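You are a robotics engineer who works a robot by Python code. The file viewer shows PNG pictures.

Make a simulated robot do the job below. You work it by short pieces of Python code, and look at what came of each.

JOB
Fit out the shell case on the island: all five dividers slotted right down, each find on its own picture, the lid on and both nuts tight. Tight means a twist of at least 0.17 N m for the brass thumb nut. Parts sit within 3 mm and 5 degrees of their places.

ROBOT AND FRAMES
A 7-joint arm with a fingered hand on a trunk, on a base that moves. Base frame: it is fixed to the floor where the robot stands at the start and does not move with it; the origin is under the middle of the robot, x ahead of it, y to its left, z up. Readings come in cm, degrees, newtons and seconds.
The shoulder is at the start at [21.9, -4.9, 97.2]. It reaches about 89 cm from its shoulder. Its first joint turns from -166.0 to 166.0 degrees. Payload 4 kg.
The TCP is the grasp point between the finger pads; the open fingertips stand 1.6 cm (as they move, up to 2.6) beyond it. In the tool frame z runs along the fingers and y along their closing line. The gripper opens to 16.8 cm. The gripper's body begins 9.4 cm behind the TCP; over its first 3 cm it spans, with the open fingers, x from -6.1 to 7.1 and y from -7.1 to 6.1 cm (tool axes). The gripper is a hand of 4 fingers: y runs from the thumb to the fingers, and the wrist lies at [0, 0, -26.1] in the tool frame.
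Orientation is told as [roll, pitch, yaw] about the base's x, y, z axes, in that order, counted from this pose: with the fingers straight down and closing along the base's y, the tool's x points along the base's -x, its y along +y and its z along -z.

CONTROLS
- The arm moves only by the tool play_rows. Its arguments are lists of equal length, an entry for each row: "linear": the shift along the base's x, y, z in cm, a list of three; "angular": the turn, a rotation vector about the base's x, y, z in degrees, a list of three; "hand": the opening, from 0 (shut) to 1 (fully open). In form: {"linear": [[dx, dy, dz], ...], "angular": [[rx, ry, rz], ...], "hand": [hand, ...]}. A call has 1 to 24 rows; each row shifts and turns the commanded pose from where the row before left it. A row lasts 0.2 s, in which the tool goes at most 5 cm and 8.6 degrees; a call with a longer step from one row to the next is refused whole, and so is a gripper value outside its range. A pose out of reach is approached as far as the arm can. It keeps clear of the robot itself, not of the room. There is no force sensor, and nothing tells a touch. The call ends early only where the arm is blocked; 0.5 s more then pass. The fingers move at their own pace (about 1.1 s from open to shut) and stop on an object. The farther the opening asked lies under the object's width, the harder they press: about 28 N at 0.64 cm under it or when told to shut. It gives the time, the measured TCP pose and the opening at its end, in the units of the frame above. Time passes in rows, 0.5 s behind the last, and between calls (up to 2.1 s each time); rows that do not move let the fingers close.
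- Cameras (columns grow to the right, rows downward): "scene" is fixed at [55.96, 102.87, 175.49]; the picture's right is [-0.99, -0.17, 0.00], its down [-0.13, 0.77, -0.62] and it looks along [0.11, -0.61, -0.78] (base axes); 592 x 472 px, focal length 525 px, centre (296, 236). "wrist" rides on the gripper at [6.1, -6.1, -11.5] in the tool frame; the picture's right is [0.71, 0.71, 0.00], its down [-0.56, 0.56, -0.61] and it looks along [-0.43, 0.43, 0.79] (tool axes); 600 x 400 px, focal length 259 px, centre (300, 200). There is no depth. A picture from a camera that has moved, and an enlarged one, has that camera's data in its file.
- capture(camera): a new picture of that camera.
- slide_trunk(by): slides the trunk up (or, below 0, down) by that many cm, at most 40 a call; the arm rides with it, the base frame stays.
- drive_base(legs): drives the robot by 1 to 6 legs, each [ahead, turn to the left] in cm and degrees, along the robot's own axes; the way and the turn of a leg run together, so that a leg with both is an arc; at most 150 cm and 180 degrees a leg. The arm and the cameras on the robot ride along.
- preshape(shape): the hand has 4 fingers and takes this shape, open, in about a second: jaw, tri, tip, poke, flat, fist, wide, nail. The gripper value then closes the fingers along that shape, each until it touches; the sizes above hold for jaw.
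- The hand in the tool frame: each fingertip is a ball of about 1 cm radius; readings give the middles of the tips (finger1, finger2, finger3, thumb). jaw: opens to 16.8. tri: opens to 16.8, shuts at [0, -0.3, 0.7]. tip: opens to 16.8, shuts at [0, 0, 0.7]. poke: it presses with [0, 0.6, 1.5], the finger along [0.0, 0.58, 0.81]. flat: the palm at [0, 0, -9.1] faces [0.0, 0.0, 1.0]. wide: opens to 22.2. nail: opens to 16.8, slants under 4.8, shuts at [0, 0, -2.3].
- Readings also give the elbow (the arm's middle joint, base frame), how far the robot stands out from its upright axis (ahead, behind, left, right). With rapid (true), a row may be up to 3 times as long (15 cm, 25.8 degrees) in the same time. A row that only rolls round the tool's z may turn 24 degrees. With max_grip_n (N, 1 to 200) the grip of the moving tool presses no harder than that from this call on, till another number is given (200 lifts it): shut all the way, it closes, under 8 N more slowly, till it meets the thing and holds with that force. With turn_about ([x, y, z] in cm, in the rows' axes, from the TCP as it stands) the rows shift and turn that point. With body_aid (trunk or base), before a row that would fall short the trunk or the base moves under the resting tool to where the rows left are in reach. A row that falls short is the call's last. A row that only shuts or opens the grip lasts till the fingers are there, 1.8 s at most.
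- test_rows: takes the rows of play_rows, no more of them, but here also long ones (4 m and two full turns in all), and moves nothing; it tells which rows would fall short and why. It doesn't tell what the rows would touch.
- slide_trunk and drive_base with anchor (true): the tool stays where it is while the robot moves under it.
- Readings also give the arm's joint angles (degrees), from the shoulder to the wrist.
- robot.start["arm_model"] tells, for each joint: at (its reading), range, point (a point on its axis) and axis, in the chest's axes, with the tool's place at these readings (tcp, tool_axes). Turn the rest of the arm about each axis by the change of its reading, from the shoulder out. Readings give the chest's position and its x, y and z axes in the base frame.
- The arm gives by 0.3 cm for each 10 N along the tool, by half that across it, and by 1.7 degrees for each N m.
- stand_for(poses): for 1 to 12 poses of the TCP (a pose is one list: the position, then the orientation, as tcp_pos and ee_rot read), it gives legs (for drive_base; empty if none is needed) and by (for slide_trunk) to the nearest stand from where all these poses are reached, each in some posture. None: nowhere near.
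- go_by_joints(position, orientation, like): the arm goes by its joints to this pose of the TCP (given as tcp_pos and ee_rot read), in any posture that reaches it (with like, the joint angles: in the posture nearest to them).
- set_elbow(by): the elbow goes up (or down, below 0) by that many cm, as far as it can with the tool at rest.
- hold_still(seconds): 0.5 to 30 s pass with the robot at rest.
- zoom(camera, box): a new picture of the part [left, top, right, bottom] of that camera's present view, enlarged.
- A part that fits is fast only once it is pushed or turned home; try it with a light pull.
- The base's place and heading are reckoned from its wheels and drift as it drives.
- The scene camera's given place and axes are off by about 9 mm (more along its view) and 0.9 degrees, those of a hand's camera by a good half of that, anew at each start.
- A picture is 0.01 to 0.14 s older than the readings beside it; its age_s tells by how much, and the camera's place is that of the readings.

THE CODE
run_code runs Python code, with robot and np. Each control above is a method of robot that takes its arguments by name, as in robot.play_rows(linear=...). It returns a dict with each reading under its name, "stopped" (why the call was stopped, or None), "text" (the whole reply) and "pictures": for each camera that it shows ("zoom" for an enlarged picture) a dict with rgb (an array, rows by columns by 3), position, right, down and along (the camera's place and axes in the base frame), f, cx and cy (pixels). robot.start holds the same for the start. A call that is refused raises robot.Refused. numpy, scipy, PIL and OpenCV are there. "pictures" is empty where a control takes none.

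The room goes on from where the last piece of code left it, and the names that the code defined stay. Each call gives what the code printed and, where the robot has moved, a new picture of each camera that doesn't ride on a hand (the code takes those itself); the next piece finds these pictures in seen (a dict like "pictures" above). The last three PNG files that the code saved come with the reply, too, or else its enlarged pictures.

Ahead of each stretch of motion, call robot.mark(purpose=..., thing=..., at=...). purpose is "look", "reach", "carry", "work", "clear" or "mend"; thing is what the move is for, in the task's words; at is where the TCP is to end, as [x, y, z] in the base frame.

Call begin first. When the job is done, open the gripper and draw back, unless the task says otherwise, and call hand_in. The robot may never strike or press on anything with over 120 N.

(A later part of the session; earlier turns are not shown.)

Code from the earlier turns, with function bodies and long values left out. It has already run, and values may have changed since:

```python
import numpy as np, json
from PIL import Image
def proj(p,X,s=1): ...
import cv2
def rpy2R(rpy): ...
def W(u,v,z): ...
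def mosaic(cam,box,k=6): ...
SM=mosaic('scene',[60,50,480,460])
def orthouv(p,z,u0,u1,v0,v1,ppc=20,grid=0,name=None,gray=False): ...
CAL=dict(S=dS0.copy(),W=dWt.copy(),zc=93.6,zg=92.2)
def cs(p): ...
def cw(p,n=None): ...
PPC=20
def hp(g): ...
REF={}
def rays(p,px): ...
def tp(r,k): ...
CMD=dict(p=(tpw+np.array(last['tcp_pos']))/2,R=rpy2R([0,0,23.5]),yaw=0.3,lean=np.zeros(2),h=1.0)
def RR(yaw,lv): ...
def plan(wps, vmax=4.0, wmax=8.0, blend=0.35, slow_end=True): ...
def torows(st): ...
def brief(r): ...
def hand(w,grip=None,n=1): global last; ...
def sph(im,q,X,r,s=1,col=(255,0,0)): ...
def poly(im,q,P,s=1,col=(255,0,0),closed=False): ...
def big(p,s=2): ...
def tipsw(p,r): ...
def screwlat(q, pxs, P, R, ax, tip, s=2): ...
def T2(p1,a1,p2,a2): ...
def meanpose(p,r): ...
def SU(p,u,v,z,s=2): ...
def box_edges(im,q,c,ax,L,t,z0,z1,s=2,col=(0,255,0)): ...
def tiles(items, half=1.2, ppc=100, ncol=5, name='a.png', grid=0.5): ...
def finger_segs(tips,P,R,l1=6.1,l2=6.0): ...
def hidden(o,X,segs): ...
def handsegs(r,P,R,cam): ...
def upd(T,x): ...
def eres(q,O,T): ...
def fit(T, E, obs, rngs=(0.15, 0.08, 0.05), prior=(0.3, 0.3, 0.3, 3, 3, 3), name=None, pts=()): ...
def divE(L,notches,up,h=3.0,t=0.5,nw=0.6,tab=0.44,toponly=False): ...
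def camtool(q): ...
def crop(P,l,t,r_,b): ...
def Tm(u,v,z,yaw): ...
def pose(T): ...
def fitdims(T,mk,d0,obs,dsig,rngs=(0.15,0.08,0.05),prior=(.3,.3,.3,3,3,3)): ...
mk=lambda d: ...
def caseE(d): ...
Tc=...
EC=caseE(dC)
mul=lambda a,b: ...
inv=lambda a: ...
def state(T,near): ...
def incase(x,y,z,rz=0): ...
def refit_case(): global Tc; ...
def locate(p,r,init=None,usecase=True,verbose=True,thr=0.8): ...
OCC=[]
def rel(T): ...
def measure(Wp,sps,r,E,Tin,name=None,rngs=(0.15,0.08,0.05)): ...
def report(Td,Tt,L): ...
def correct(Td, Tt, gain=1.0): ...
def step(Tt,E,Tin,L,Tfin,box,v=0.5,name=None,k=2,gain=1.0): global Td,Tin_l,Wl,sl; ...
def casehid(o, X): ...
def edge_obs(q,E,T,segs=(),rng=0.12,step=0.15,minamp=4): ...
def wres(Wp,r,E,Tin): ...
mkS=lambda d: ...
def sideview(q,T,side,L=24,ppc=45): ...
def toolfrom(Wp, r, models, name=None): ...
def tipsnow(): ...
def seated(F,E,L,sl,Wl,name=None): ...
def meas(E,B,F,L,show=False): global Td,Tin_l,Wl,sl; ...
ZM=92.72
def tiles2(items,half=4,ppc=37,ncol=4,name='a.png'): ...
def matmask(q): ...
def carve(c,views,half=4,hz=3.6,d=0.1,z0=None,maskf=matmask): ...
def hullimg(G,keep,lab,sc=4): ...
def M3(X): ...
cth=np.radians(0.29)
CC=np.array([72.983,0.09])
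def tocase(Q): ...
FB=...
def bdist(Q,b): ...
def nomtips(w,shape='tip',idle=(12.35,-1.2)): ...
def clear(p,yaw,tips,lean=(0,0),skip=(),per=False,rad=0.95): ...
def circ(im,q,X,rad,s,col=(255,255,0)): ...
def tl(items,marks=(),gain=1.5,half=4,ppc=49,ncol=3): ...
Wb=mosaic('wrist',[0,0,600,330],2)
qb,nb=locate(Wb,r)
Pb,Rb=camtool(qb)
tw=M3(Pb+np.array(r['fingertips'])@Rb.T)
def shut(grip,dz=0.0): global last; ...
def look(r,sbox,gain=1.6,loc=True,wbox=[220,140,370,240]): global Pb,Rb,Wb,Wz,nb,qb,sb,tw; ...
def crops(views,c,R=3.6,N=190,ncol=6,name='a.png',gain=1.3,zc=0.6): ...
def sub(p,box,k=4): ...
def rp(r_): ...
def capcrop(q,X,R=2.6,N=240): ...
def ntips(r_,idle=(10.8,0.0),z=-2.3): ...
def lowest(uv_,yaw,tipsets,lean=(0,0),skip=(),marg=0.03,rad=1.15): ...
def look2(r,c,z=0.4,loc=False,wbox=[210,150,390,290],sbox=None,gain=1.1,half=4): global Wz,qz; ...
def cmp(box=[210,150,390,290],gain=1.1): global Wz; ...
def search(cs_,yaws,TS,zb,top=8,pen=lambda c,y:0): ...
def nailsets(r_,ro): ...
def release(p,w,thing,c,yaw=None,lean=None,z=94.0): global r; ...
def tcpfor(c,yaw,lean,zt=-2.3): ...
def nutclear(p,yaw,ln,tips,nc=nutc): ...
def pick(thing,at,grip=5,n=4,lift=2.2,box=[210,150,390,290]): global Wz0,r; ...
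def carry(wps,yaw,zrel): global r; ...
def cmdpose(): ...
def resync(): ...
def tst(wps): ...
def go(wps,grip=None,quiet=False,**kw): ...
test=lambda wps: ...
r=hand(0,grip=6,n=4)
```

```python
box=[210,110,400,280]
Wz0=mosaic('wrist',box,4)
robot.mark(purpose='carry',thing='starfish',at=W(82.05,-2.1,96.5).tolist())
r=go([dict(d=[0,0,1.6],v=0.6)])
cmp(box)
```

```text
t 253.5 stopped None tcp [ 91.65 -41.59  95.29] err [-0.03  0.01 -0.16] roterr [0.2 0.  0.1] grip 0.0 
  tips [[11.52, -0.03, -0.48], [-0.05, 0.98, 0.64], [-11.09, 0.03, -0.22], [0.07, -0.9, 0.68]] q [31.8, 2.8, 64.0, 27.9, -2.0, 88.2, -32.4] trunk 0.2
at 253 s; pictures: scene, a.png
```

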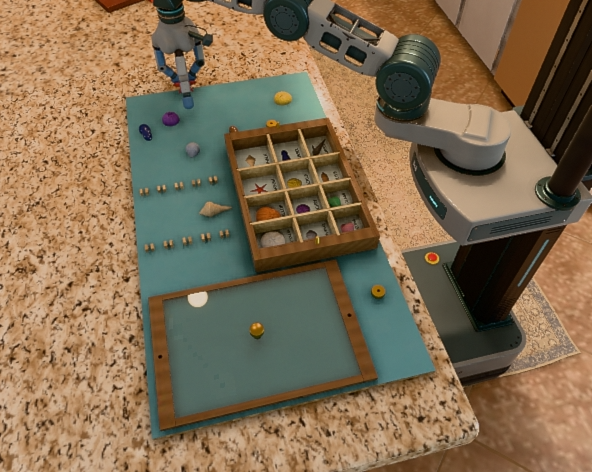

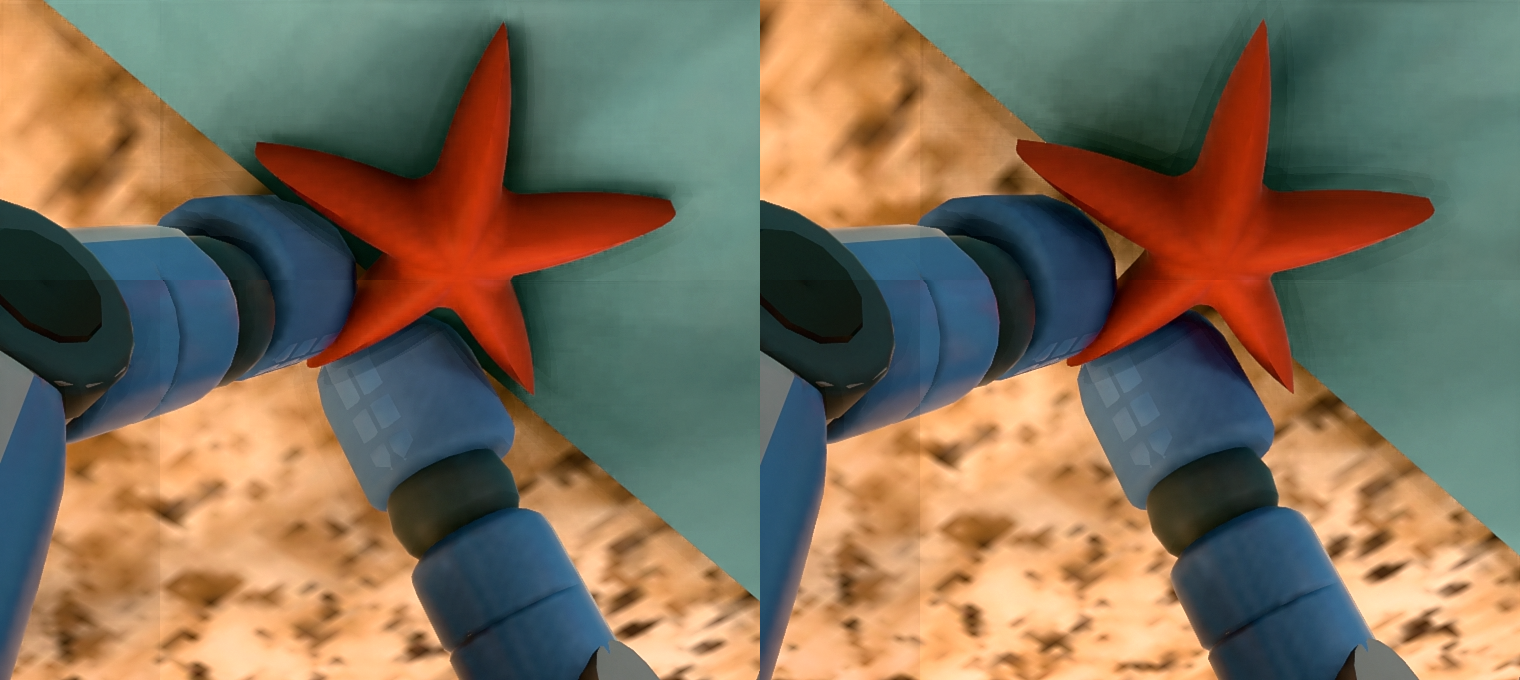

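```python
TS=[r['fingertips'],nomtips(1.2,'tip'),nomtips(0.6,'tip',(11.7,-0.7))]
for yaw in (-8,-4,0,4,8):
    d=np.array([np.cos(np.radians(yaw)),np.sin(np.radians(yaw))])
    for c in [(80.1,-2.1),(79.8,-2.1),(80.0,-2.4),(80.0,-1.8)]:
        p=np.array(c)+2.25*d
        z=lowest(p,yaw,TS); print(yaw,c,round(z,2),clear([*p,z],yaw,TS[0],per=True,rad=1.15),clear([*p,z],yaw,TS[1],per=True,rad=1.15))
```

```text
-8 (80.1, -2.1) 97.19 [('L-5', 1.36), ('wall+u', 0.07), ('whelk', 2.74), ('wall+u', 0.49)] [('L-5', 1.25), ('wall+u', 0.04), ('whelk', 3.62), ('S-6', 0.38)]
-8 (79.8, -2.1) 96.59 [('L-5', 0.84), ('wall+u', 0.3), ('whelk', 2.46), ('S-6', 0.58)] [('L-5', 0.59), ('wall+u', 0.26), ('whelk', 3.2), ('S-6', 0.04)]
-8 (80.0, -2.4) 97.0 [('L-5', 1.19), ('wall+u', 0.15), ('whelk', 2.91), ('S-6', 0.55)] [('L-5', 1.03), ('wall+u', 0.12), ('whelk', 3.71), ('S-6', 0.03)]
-8 (80.0, -1.8) 96.41 [('S2', 0.98), ('wall+u', 0.07), ('whelk', 2.12), ('wall+u', 0.59)] [('L-5', 0.59), ('wall+u', 0.04), ('whelk', 2.9), ('S-6', 0.18)]
-4 (80.1, -2.1) 96.41 [('L-5', 1.02), ('wall+u', 0.07), ('whelk', 1.55), ('wall+u', 0.41)] [('L-5', 0.6), ('wall+u', 0.08), ('whelk', 2.43), ('S-6', 0.05)]
-4 (79.8, -2.1) 96.41 [('L-5', 0.72), ('wall+u', 0.37), ('whelk', 1.55), ('S-6', 0.58)] [('L-5', 0.39), ('S2', 0.37), ('whelk', 2.33), ('S-6', 0.05)]
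-4 (80.0, -2.4) 96.81 [('L-5', 1.04), ('wall+u', 0.21), ('whelk', 2.01), ('wall+u', 0.51)] [('L-5', 0.84), ('wall+u', 0.21), ('whelk', 2.87), ('S-6', 0.04)]
-4 (80.0, -1.8) 96.25 [('L-5', 0.89), ('wall+u', 0.16), ('whelk', 1.21), ('wall+u', 0.51)] [('L-5', 0.42), ('S2', 0.03), ('whelk', 2.09), ('S-6', 0.2)]
0 (80.1, -2.1) 96.19 [('L-5', 0.96), ('wall+u', 0.18), ('whelk', 0.63), ('wall+u', 0.3)] [('L-5', 0.44), ('S2', 0.11), ('whelk', 1.66), ('S-6', 0.05)]
0 (79.8, -2.1) 96.19 [('L-5', 0.66), ('wall+u', 0.48), ('whelk', 0.63), ('S-6', 0.58)] [('L-5', 0.21), ('S2', 0.11), ('whelk', 1.53), ('S-6', 0.05)]
0 (80.0, -2.4) 96.62 [('L-5', 0.95), ('wall+u', 0.29), ('whelk', 1.13), ('wall+u', 0.42)] [('L-5', 0.67), ('wall+u', 0.33), ('whelk', 2.1), ('S-6', 0.05)]
0 (80.0, -1.8) 96.5 [('L-5', 0.92), ('wall+u', 0.28), ('whelk', 0.61), ('wall+u', 0.41)] [('L-5', 0.58), ('S2', 0.04), ('whelk', 1.71), ('wall+u', 0.35)]
4 (80.1, -2.1) 96.28 [('L-5', 0.99), ('wall+u', 0.28), ('whelk', 0.08), ('wall+u', 0.19)] [('L-5', 0.51), ('S2', 0.04), ('whelk', 1.33), ('wall+u', 0.09)]
4 (79.8, -2.1) 96.28 [('L-5', 0.69), ('S2', 0.5), ('whelk', 0.08), ('wall+u', 0.49)] [('L-5', 0.3), ('S2', 0.04), ('whelk', 1.19), ('S-6', 0.23)]
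4 (80.0, -2.4) 96.38 [('L-5', 0.91), ('wall+u', 0.38), ('whelk', 0.31), ('wall+u', 0.3)] [('L-5', 0.5), ('S2', 0.34), ('whelk', 1.44), ('S-6', 0.04)]
4 (80.0, -1.8) 96.72 [('L-5', 1.01), ('wall+u', 0.38), ('whelk', 0.41), ('wall+u', 0.32)] [('L-5', 0.76), ('S2', 0.04), ('whelk', 1.63), ('wall+u', 0.22)]
8 (80.1, -2.1) 97.0 [('L-5', 1.27), ('wall+u', 0.37), ('whelk', 0.67), ('wall+u', 0.18)] [('L-5', 1.09), ('S2', 0.33), ('whelk', 1.88), ('wall+u', 0.03)]
8 (79.8, -2.1) 96.5 [('L-5', 0.81), ('S2', 0.5), ('whelk', 0.17), ('wall+u', 0.41)] [('L-5', 0.51), ('S2', 0.05), ('whelk', 1.3), ('wall+u', 0.27)]
8 (80.0, -2.4) 96.38 [('S-6', 0.95), ('wall+u', 0.47), ('whelk', 0.04), ('wall+u', 0.2)] [('L-5', 0.55), ('S2', 0.22), ('whelk', 1.27), ('wall+u', 0.06)]
8 (80.0, -1.8) 96.94 [('L-5', 1.16), ('wall+u', 0.46), ('whelk', 0.61), ('wall+u', 0.27)] [('L-5', 0.98), ('S2', 0.05), ('whelk', 1.78), ('wall+u', 0.12)]
at 253 s; pictures: none, as the robot has not moved
```

```python
r=go([dict(p=[91.2,-39.5,98.8],yaw=-84,v=2.5),dict(p=[89.5,-14,99.2],yaw=-22,v=3.5),dict(p=[86.5,-4,99.1],yaw=-4,v=3.0),dict(p=[82.1,-2.05,98.4],yaw=0,v=2.0)])
look(r,None,wbox=None); Image.fromarray(cv2.resize(Wb['rgb'],(1200,660))).save('w.png')
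print(clear(M3(Pb)*[1,1,0]+[0,0,96.3],0,r['fingertips'],per=True,rad=1.15))
tl([('W',qb,M3(Pb)[2]-0.85,80,-2),('W',qb,96.42,80,-2)],tw,ncol=2,half=6,ppc=45,gain=1.1)
```

```text
t 257.4 stopped None tcp [82.07 -2.21 98.25] err [-0.03 -0.16 -0.15] roterr [0.2 0.  0.3] grip 0.01 
  tips [[11.57, 0.04, -0.59], [-0.05, 0.98, 0.64], [-11.02, -0.01, -0.17], [0.07, -0.9, 0.68]] q [19.1, -28.9, 8.8, 111.6, -0.3, 59.5, -79.8] trunk 0.2
locate 20 103 [-0.12  0.06  0.02  0.03 -0.08 -0.  ] sd [0.03, 0.014, 0.009, 0.048, 0.09, 0.029]
tcp [81.96 -2.05 98.24] -cmd [-0.14 -0.   -0.16] tips [[70.39, -2.09, 98.83], [82.0, -1.07, 97.61], [92.98, -2.0, 98.42], [81.89, -2.95, 97.56]]
[('L-5', 0.56), ('wall+u', 0.57), ('whelk', 0.66), ('S-6', 0.68)]
at 257 s; pictures: scene, w.png, a.png
```

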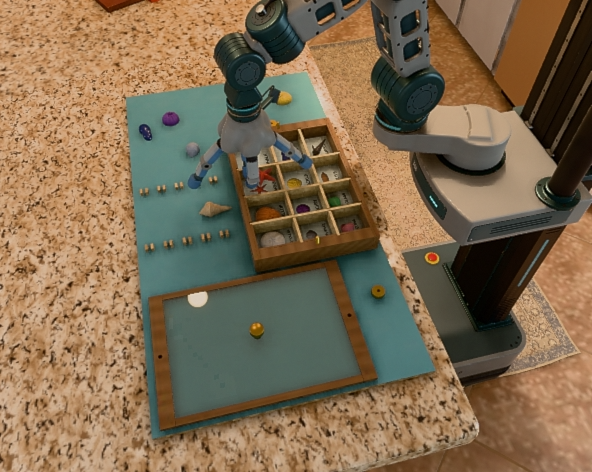

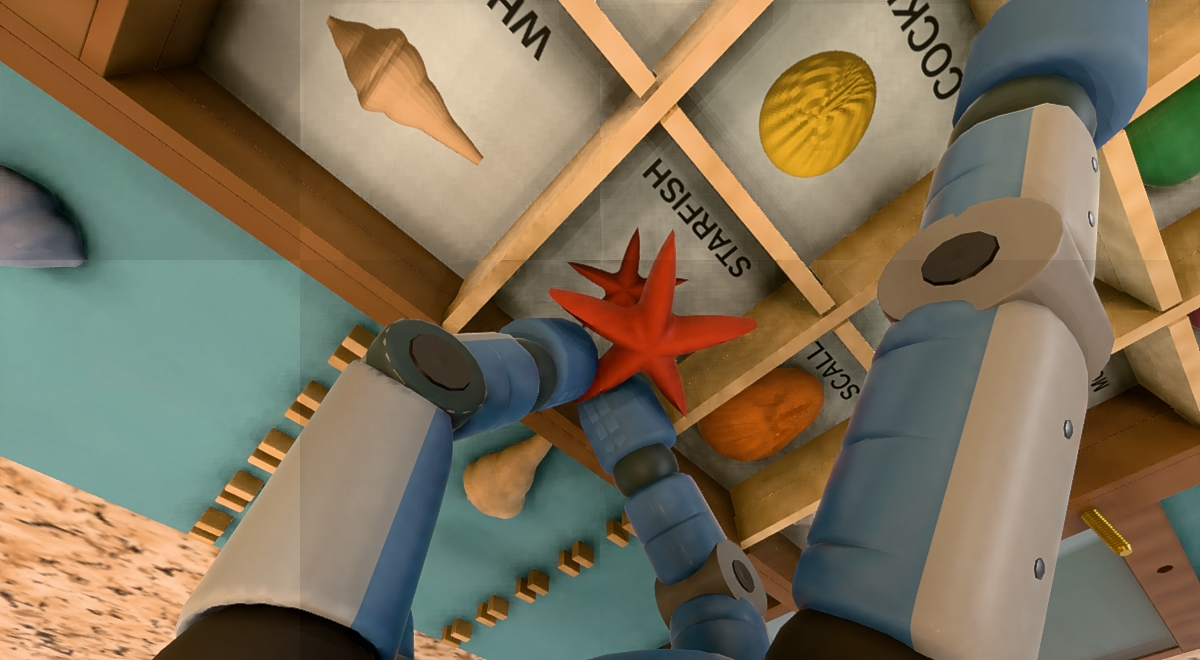

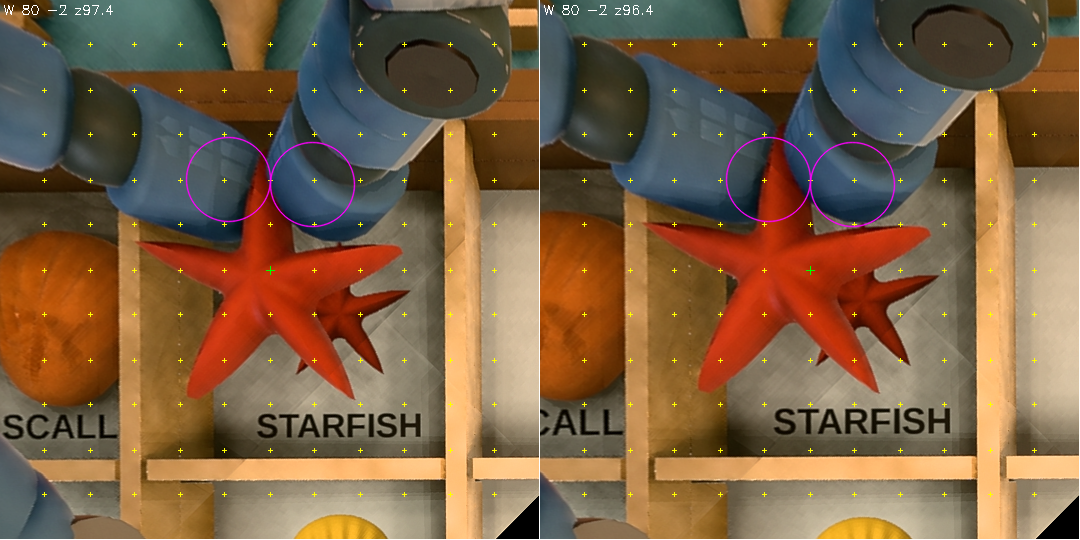

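```python
robot.mark(purpose='carry',thing='starfish',at=W(82.4,-2.12,96.4).tolist())
release([82.4,-2.12,96.4],1.2,'starfish',(80,-2),z=93.9)
```

```text
t 258.3 stopped None tcp [82.35 -2.26 96.23] err [-0.05 -0.14 -0.17] roterr [0.2 0.1 0.3] grip 0.0 
  tips [[11.05, -0.05, -0.21], [-0.05, 0.98, 0.64], [-11.16, -0.01, -0.15], [0.07, -0.9, 0.68]] q [19.2, -28.8, 11.3, 112.6, -0.4, 56.1, -80.0] trunk 0.2
t 259.5 stopped None tcp [82.34 -2.26 96.21] err [-0.06 -0.14 -0.19] roterr [0.2 0.1 0.3] grip 1.1 
  tips [[12.15, 0.03, -1.07], [0.0, 1.5, 0.73], [-11.95, -0.06, -0.88], [0.01, -1.58, 0.72]] q [19.2, -28.8, 11.3, 112.7, -0.4, 56.1, -80.0] trunk 0.2
locate 11 90 [ 0.04  0.11 -0.01 -0.01  0.06 -0.03] sd [0.008, 0.018, 0.009, 0.052, 0.021, 0.015]
tcp [82.28 -2.18 96.27] -cmd [-0.12 -0.06 -0.13] tips [[70.13, -2.22, 97.37], [82.27, -0.68, 95.54], [94.23, -2.18, 97.12], [82.27, -3.76, 95.55]]
at 260 s; pictures: scene, a.png
```

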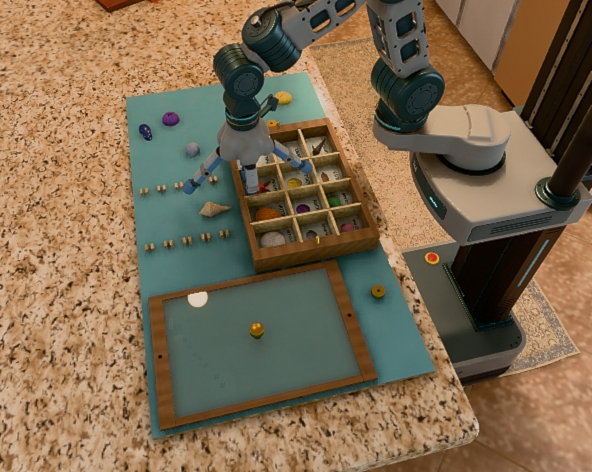

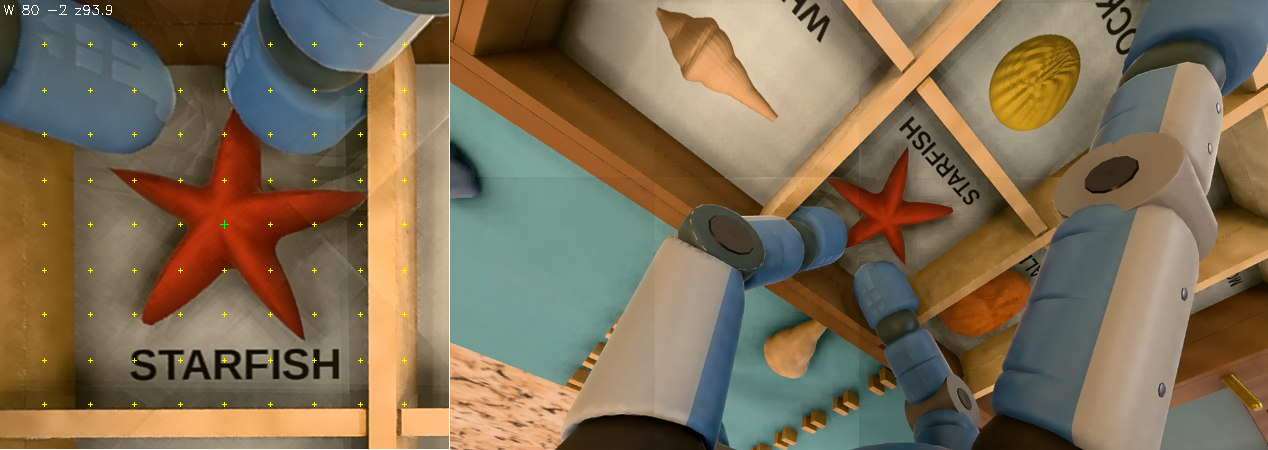

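```python
FB['star_in']=(77.4,83.1,-5.2,0.8,94.65)
Image.fromarray(orthouv(qb,93.53,68,85,-16,2,ppc=40,grid=1)).save('b.png')
robot.mark(purpose='reach',thing='whelk',at=W(91.1,0.9,94.8).tolist())
r=go([dict(p=[82.4,-2.12,98.6],v=1.8),dict(p=[91.1,0.9,100.0],yaw=45)],grip=200)
r=robot.preshape(shape='jaw'); CMD['h']=1.0; last=r; brief(r)
r=go([dict(p=[91.1,0.9,98.8],w=6,t=3),dict(p=[91.1,0.9,97.2],w=4.8,v=1.0)])
look2(r,(90.5,0.9),z=1.3,half=5)
```

```text
t 261.7 stopped None tcp [ 91.12   0.86 100.09] err [ 0.02 -0.04  0.09] roterr [0.21 0.07 0.2 ] grip 1.26 
  tips [[12.44, -0.02, -1.16], [0.0, 1.5, 0.73], [-12.37, 0.03, -1.19], [-0.07, -1.44, 0.61]] q [17.2, -28.1, 27.0, 82.4, -0.7, 70.7, -123.3] trunk 0.2
t 262.6 stopped None tcp [ 91.13   0.86 100.05] err [ 0.03 -0.04  0.05] roterr [0.21 0.21 0.2 ] grip 16.72 
  tips [[9.36, 0.03, 0.66], [0.06, 9.11, 0.72], [-9.54, 0.0, 0.55], [0.01, -9.19, 0.69]] q [17.2, -28.0, 27.1, 82.3, -0.7, 70.7, -123.3] trunk 0.2
t 264.3 stopped None tcp [90.71  0.51 98.23] err [-0.39 -0.39  1.03] roterr [-1.42  1.98  0.09] grip 6.76 
  tips [[6.22, 0.05, 0.48], [0.02, 4.45, 0.68], [-4.39, 0.02, 0.74], [0.0, -3.76, 0.75]] q [16.6, -28.4, 29.7, 82.2, 2.7, 70.4, -125.6] trunk 0.2
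tcp [90.66  0.64 98.11] -cmd [-0.44 -0.26  0.91] tips [[86.23, -3.75, 97.89], [87.47, 3.74, 97.47], [93.71, 3.74, 97.19], [93.3, -2.03, 97.33]]
at 265 s; pictures: scene, b.png, a.png
```

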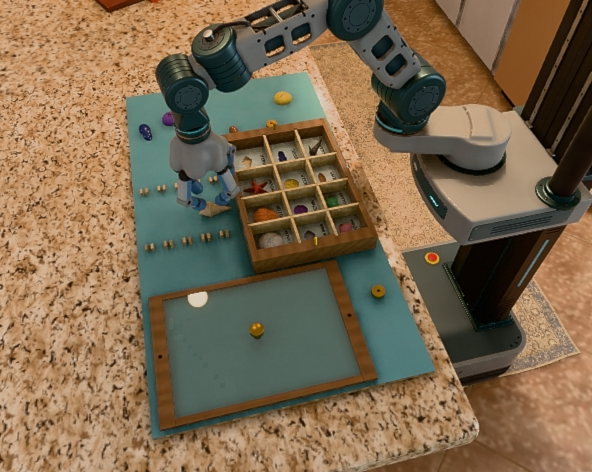

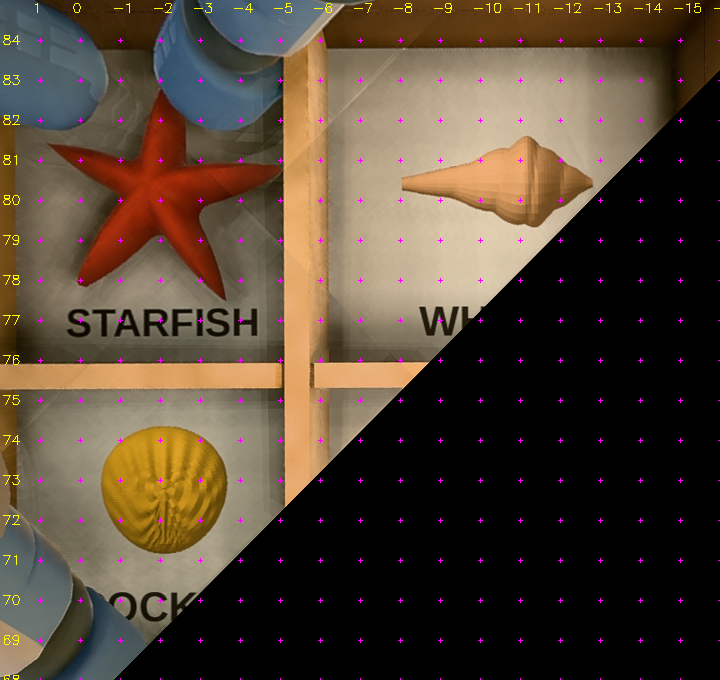

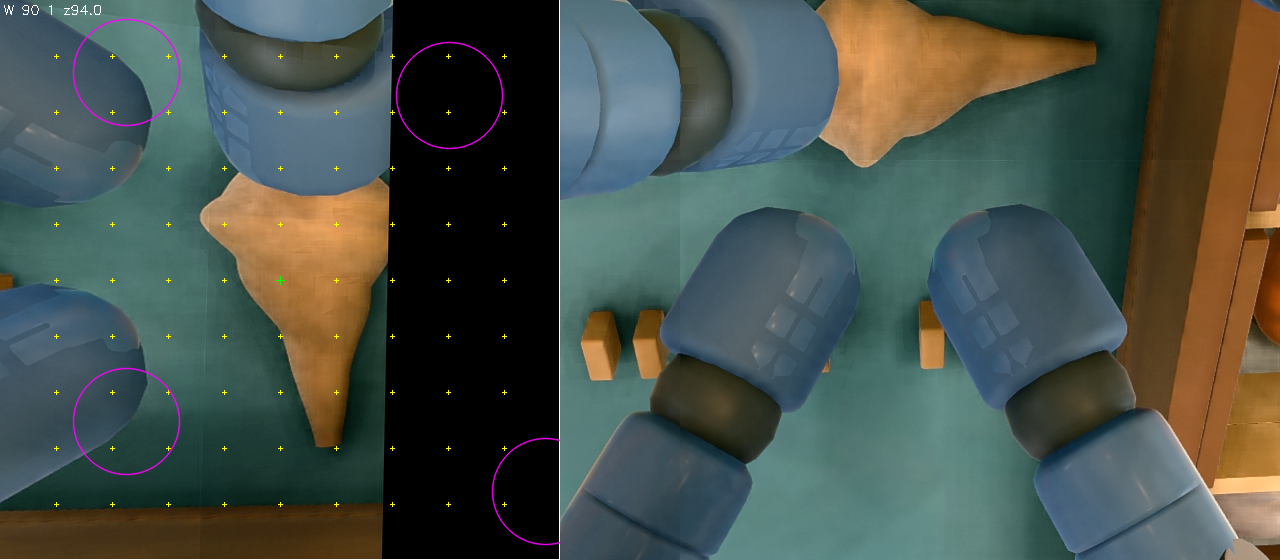

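```python
Wb=mosaic('wrist',[0,0,600,400],2); Image.fromarray(Wb['rgb']).save('w.png')
print(M3(Wb['position']),Wb['along'], M3(qb['position']))
sb=mosaic('scene',[160,130,290,250],6); Image.fromarray(np.clip(sb['rgb']*1.3,0,255).astype(np.uint8)).save('s.png')
```

```text
[ 91.12  -7.91 109.74] [-0.26  0.53 -0.8 ] [ 90.75  -8.21 109.94]
at 265 s; pictures: w.png, s.png
```

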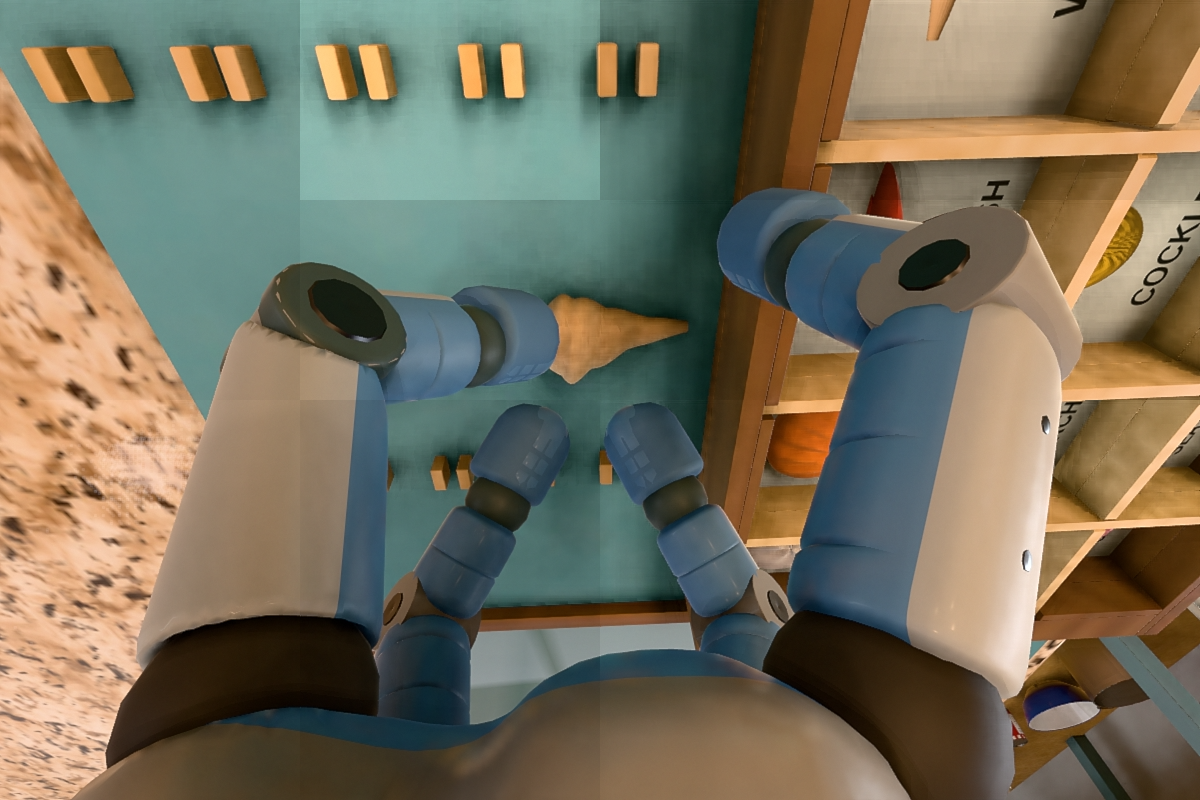

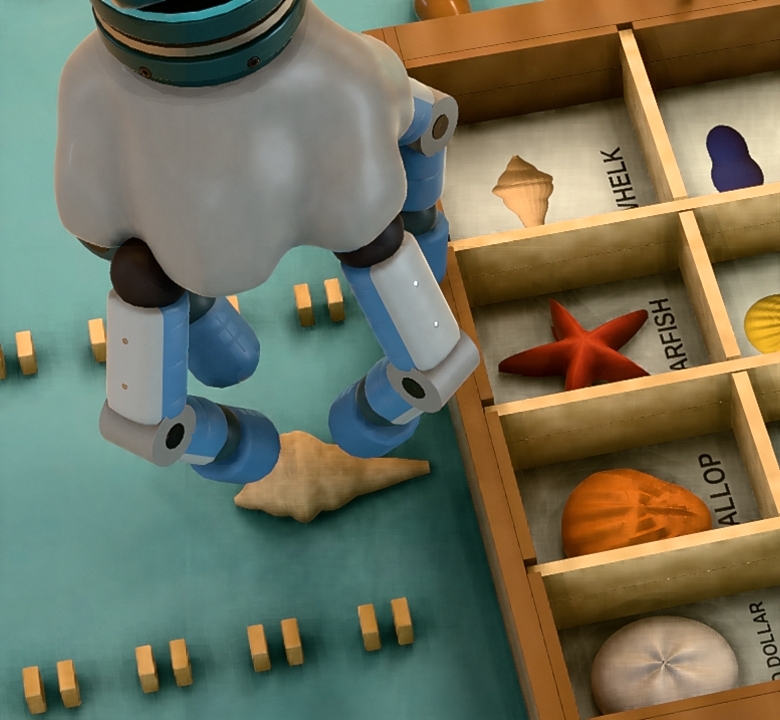

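```python
robot.mark(purpose='mend',thing='whelk',at=W(91.1,0.9,98.9).tolist())
r=go([dict(p=[91.1,0.9,98.9],v=1.0),dict(t=2)])
look(r,None,wbox=None)
print(r['fingertips'])
tl([('W',qb,ZM+1.3,90.5,0.9),('W',qb,ZM+0.5,90.5,0.9)],tw,ncol=2,half=5,ppc=55,gain=1.1)
```

```text
t 266.3 stopped None tcp [91.12  0.8  98.86] err [ 0.02 -0.1  -0.04] roterr [0.14 0.28 0.3 ] grip 4.82 
  tips [[3.28, 0.0, 0.55], [-0.04, 3.34, 0.54], [-3.35, 0.02, 0.62], [0.02, -3.45, 0.76]] q [17.3, -28.3, 27.7, 83.6, -0.7, 68.9, -123.3] trunk 0.2
locate 13 111 [-0.45 -0.65  0.03  0.02 -0.03 -1.  ] sd [0.012, 0.024, 0.049, 0.078, 0.08, 0.035]
tcp [90.42  0.59 98.81] -cmd [-0.68 -0.31 -0.09] tips [[88.07, -1.69, 98.26], [88.11, 3.01, 98.28], [92.8, 2.95, 98.19], [92.81, -1.89, 98.03]]
[[3.28, 0.0, 0.55], [-0.04, 3.34, 0.54], [-3.35, 0.02, 0.62], [0.02, -3.45, 0.76]]
at 266 s; pictures: scene, a.png
```

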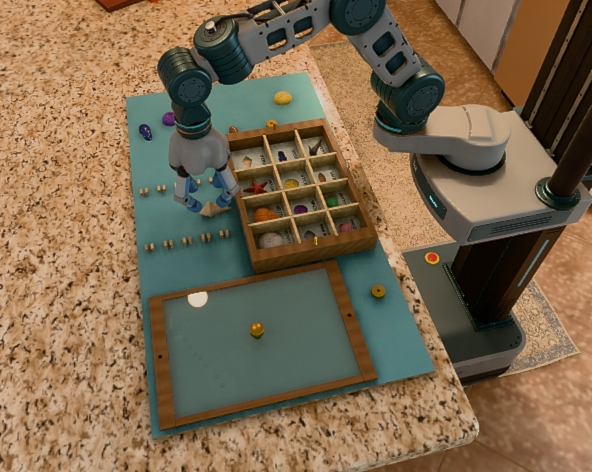

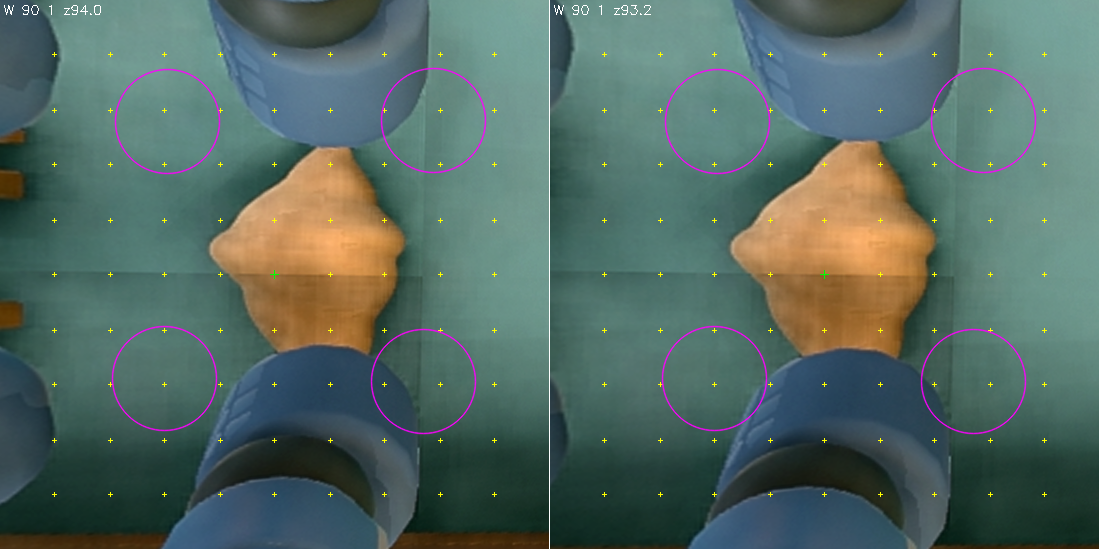

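```python
def fitcase(r,T,box=[210,105,395,285],use_wrist=True,rngs=(0.9,0.5,0.25,0.12,0.06)):
    global Sc,qSc
    Sc=mosaic('scene',box,6); qSc=cs(Sc)
    P_=np.array(r['tcp_pos']); R_=rpy2R(r['ee_rot'])
    obs=[(qSc,handsegs(r,P_,R_,'scene')+OCC,None)]
    T2,Os=fit(T,EC,obs,rngs=rngs,prior=(1,1,.003,.01,.01,3),name='f')
    print(pose(T),'->',pose(T2)); return T2
T2=fitcase(r,Tc)
```

```text
fit dx [ 0.03  0.59 -0.   -0.    0.02 -0.88] sd [0.003, 0.002, 0.003, 0.009, 0.01, 0.009] n [1295] med [0.005]
pos [72.983, 0.09, 96.698] yaw -89.71 x-slope 0.03 y-slope -0.01 -> pos [73.578, 0.125, 96.698] yaw -88.83 x-slope 0.05 y-slope -0.01
at 266 s; pictures: f0.png
```

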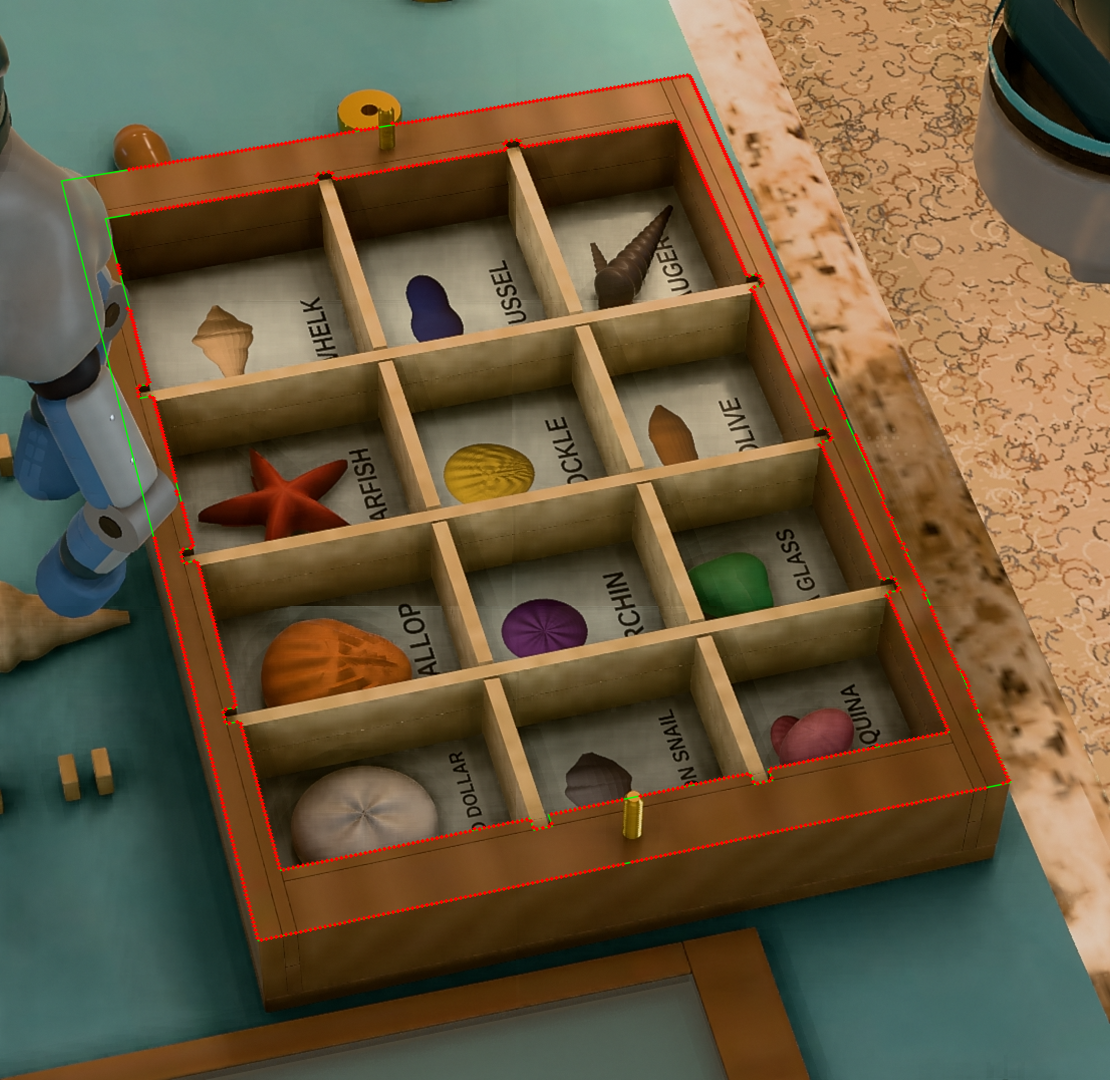

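```python
print(SM['rgb'].shape,SM['cx'],SM['cy'],SM['f'],CC,cth,OCC)
Tc_old=Tc; Tc=T2; CC=M3(Tc[1])[:2]; cth=np.radians(90-88.83)
def c2m(x,y): return CC+np.array([x*np.cos(cth)-y*np.sin(cth),x*np.sin(cth)+y*np.cos(cth)])
for k in list(FB):
    if k.endswith('_in'): b=FB[k]; du=0.6-0.0154*(b[2]+b[3])/2; FB[k]=(b[0]+du,b[1]+du,b[2],b[3],b[4])
Image.fromarray(orthouv(qSc,93.53,60,87,-18,18,ppc=35,grid=2)).save('a.png')
```

```text
(2460, 2520, 3) 1416.0 1116.0 3151.2000000000003 [72.98  0.09] 0.005061454830783556 []
at 266 s; pictures: a.png
```

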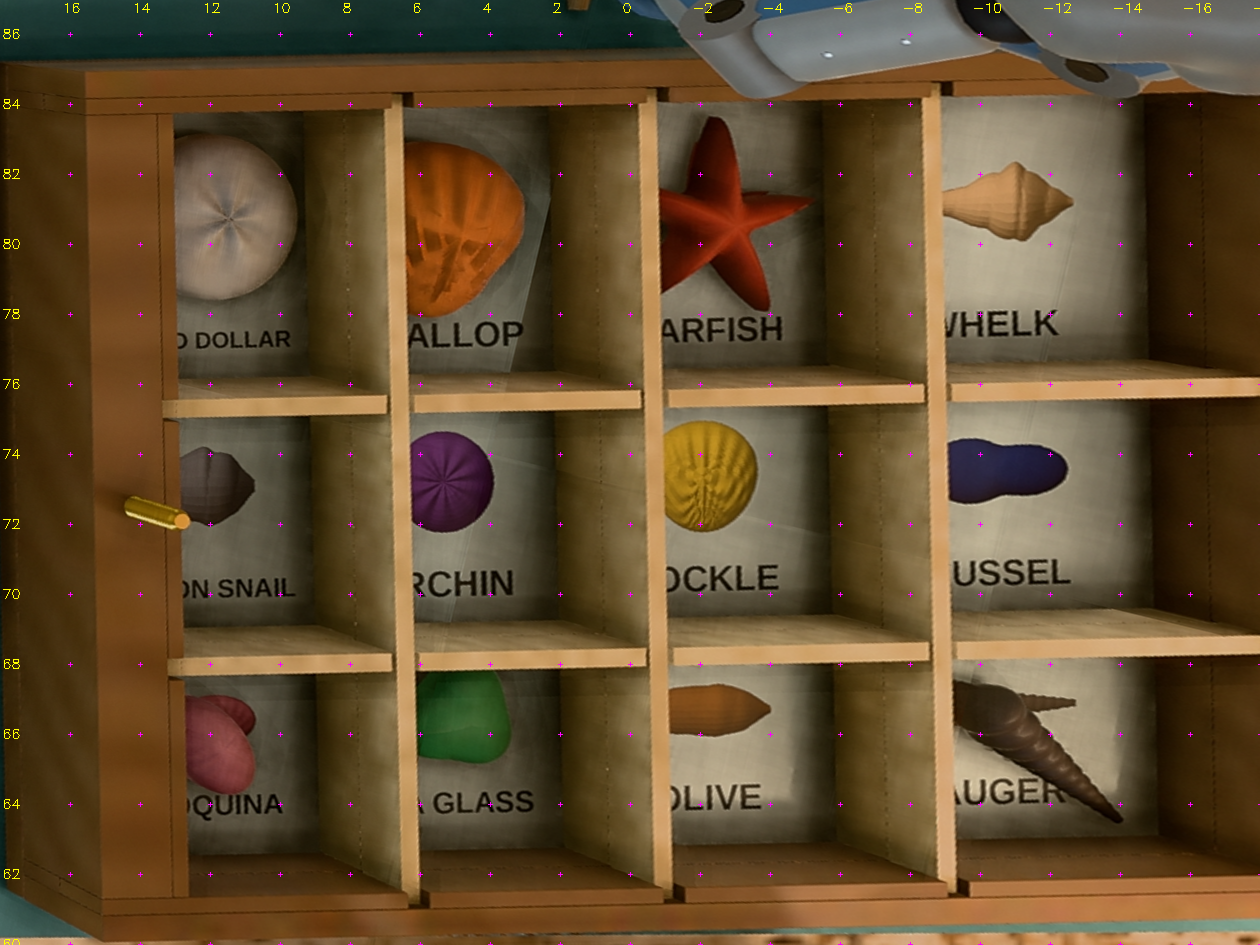

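```python
def movecam(q,Mx):
    q=dict(q); q['position']=Mx[0]@np.array(q['position'])+Mx[1]
    for k in('right','down','along'): q[k]=Mx[0]@np.array(q[k])
    return q
def match(p,srch=20,thr=0.8,q=None):
    q0=q or cw(p); out=[]
    for k,Rf in REF.items():
        q=movecam(q0,mul(Tc_old,inv(Tc))) if k=='c' else q0
        b=Rf['box']; z=CAL['zc'] if k=='c' else CAL['zg']; h=Rf['h']
        g=hp(orthouv(q,z,*b,PPC,gray=True))
        for r_,c_,px in Rf['pts']:
            T=Rf['g'][r_-h:r_+h,c_-h:c_+h]; S=g[r_-h-srch:r_+h+srch,c_-h-srch:c_+h+srch]
            if S.std()<0.01: continue
            M=cv2.matchTemplate(S,T,cv2.TM_CCOEFF_NORMED); i,j=np.unravel_index(M.argmax(),M.shape)
            if M[i,j]<(thr if k=='c' else thr-0.1) or min(i,j)<1 or max(i,j)>=2*srch: continue
            di=0.5*(M[i-1,j]-M[i+1,j])/(M[i-1,j]-2*M[i,j]+M[i+1,j]); dj=0.5*(M[i,j-1]-M[i,j+1])/(M[i,j-1]-2*M[i,j]+M[i,j+1])
            X=W(b[1]-(r_+i+di-srch)/PPC,b[3]-(c_+j+dj-srch)/PPC,z); wp=proj(q,X)
            if k=='c':
                o,d=rays(cs(SM),np.array([px],float)); X0=(o+d*((z-o[2])/d[:,2])[:,None])[0]; Mx=mul(Tc,inv(Tc_old)); px=proj(cs(SM),Mx[0]@X0+Mx[1])
            out.append([0 if k=='c' else 1,px[0],px[1],wp[0],wp[1]])
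    return np.array(out).reshape(-1,5)
look(r,None,wbox=None)
for w in (4.8,4.0,3.4): print(w,clear([91.1,0.7,94.75],45,nomtips(w,'jaw'),skip=('whelk','whelk2'),per=True,rad=1.15))
for c in [(80.9,-11.2),(80.9,-10.8),(81.1,-11.0),(80.6,-11.0)]:
    print(c,[ (w,round(lowest(c,-45,[nomtips(w,'jaw')]),2)) for w in (3.0,3.4,3.8,4.2)])
tl([('W',qb,ZM+1.3,91,0.9),('W',qb,ZM+0.5,91,0.9)],tw,ncol=2,half=5,ppc=55,gain=1.1)
```

```text
locate 13 112 [ 0.1  -0.08  0.02  0.03 -0.01 -0.1 ] sd [0.011, 0.021, 0.044, 0.074, 0.072, 0.03]
tcp [91.    0.91 98.8 ] -cmd [-0.1   0.01 -0.1 ] tips [[88.69, -1.41, 98.25], [88.65, 3.3, 98.28], [93.34, 3.31, 98.18], [93.43, -1.53, 98.02]]
4.8 [('mat', 0.23), ('mat', 0.23), ('mat', 0.23), ('mat', 0.23)]
4.0 [('mat', 0.23), ('mat', 0.23), ('mat', 0.23), ('mat', 0.23)]
3.4 [('mat', 0.23), ('mat', 0.23), ('mat', 0.23), ('mat', 0.23)]
(80.9, -11.2) [(3.0, np.float64(96.34)), (3.4, np.float64(96.62)), (3.8, np.float64(96.91)), (4.2, np.float64(97.22))]
(80.9, -10.8) [(3.0, np.float64(96.12)), (3.4, np.float64(96.41)), (3.8, np.float64(96.69)), (4.2, np.float64(96.97))]
(81.1, -11.0) [(3.0, np.float64(96.5)), (3.4, np.float64(96.81)), (3.8, np.float64(97.09)), (4.2, np.float64(97.41))]
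(80.6, -11.0) [(3.0, np.float64(95.94)), (3.4, np.float64(96.19)), (3.8, np.float64(96.47)), (4.2, np.float64(96.75))]
at 266 s; pictures: a.png
```

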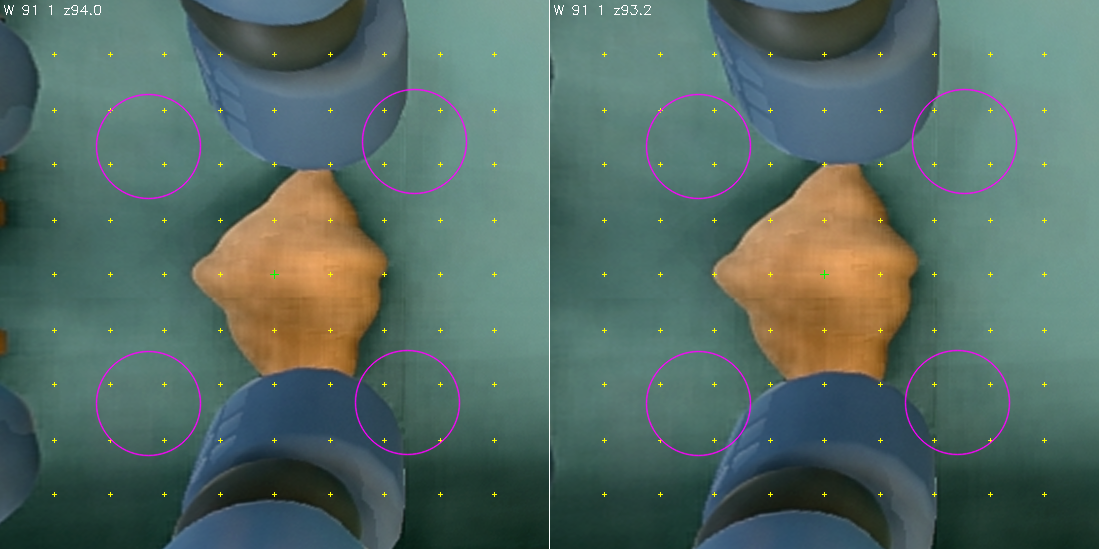

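```python
print(clear([91.15,0.7,94.8],45,nomtips(4.0,'jaw'),skip=('whelk','whelk2','mat','granite'),per=True,rad=1.15))
robot.mark(purpose='reach',thing='whelk',at=W(91.15,0.7,94.8).tolist())
r=go([dict(p=[91.15,0.7,97.0],w=4.1,v=1.2),dict(p=[91.15,0.7,94.8],v=0.9)])
r=hand(0,grip=8,n=4)
look2(r,(91,0.8),z=1.2,half=4,loc=True)
```

```text
[('wall+u', 0.98), ('wall+u', 1.11), ('pegs+', 2.45), ('pegs-', 3.54)]
t 267.9 stopped None tcp [91.07  0.53 94.61] err [-0.08 -0.17 -0.19] roterr [0.07 0.35 0.3 ] grip 4.12 
  tips [[2.9, -0.08, 0.66], [0.06, 3.03, 0.61], [-2.96, -0.08, 0.58], [-0.01, -3.01, 0.7]] q [18.2, -29.1, 30.7, 87.5, -0.5, 62.0, -123.5] trunk 0.2
t 269.6 stopped None tcp [91.07  0.45 94.69] err [-0.08 -0.25 -0.11] roterr [0.14 0.28 0.3 ] grip 2.5 
  tips [[2.2, -0.05, 0.72], [0.03, 2.4, 0.82], [-2.12, 0.04, 0.64], [0.04, -2.21, 0.73]] q [18.2, -29.1, 30.7, 87.4, -0.5, 62.1, -123.5] trunk 0.2
locate 9 45 [-0.16 -0.02 -0.02  0.05 -0.07 -0.04] sd [0.02, 0.023, 0.056, 0.102, 0.101, 0.046]
tcp [90.97  0.64 94.68] -cmd [-0.18 -0.06 -0.12] tips [[89.45, -0.95, 93.97], [89.24, 2.31, 93.88], [92.43, 2.18, 94.04], [92.51, -0.94, 93.94]]
at 270 s; pictures: scene, a.png
```

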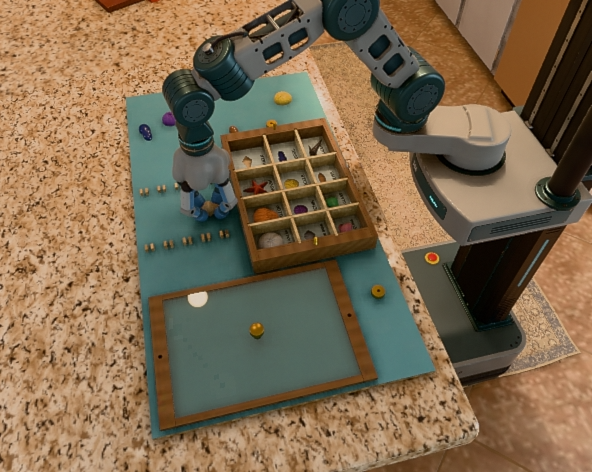

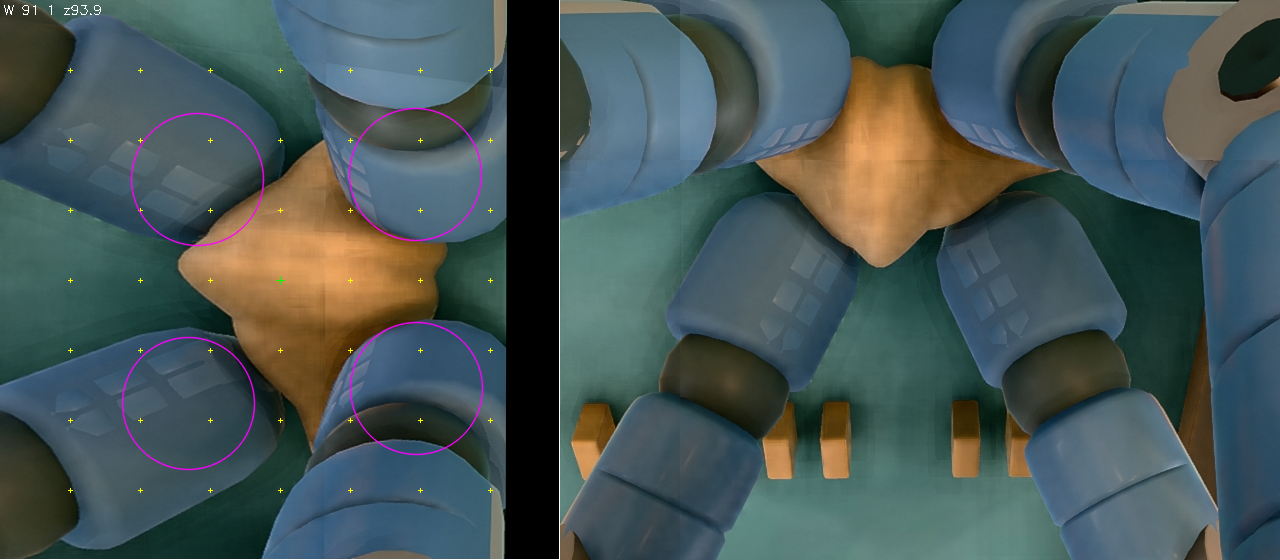

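```python
box=[210,150,390,290]
Wz0=mosaic('wrist',box,4)
robot.mark(purpose='carry',thing='whelk',at=W(80.9,-11.2,96.2).tolist())
r=go([dict(d=[0,0,2.4],v=0.8)])
cmp(box)
TS=[r['fingertips'],nomtips(3.3,'jaw')]
for c in [(80.9,-11.4),(80.9,-11.0),(80.9,-10.6),(80.6,-11.0),(81.1,-11.0)]:
    print(c,round(lowest(c,-44,TS),2))
```

```text
t 270.9 stopped None tcp [91.15  0.62 97.19] err [-0.   -0.08 -0.01] roterr [0.14 0.28 0.3 ] grip 2.48 
  tips [[2.2, -0.05, 0.72], [0.01, 2.29, 0.7], [-2.12, 0.04, 0.64], [0.04, -2.21, 0.73]] q [17.7, -28.4, 28.8, 85.3, -0.6, 66.1, -123.6] trunk 0.2
(80.9, -11.4) 96.91
(80.9, -11.0) 96.22
(80.9, -10.6) 96.25
(80.6, -11.0) 96.0
(81.1, -11.0) 96.66
at 271 s; pictures: scene, a.png
```

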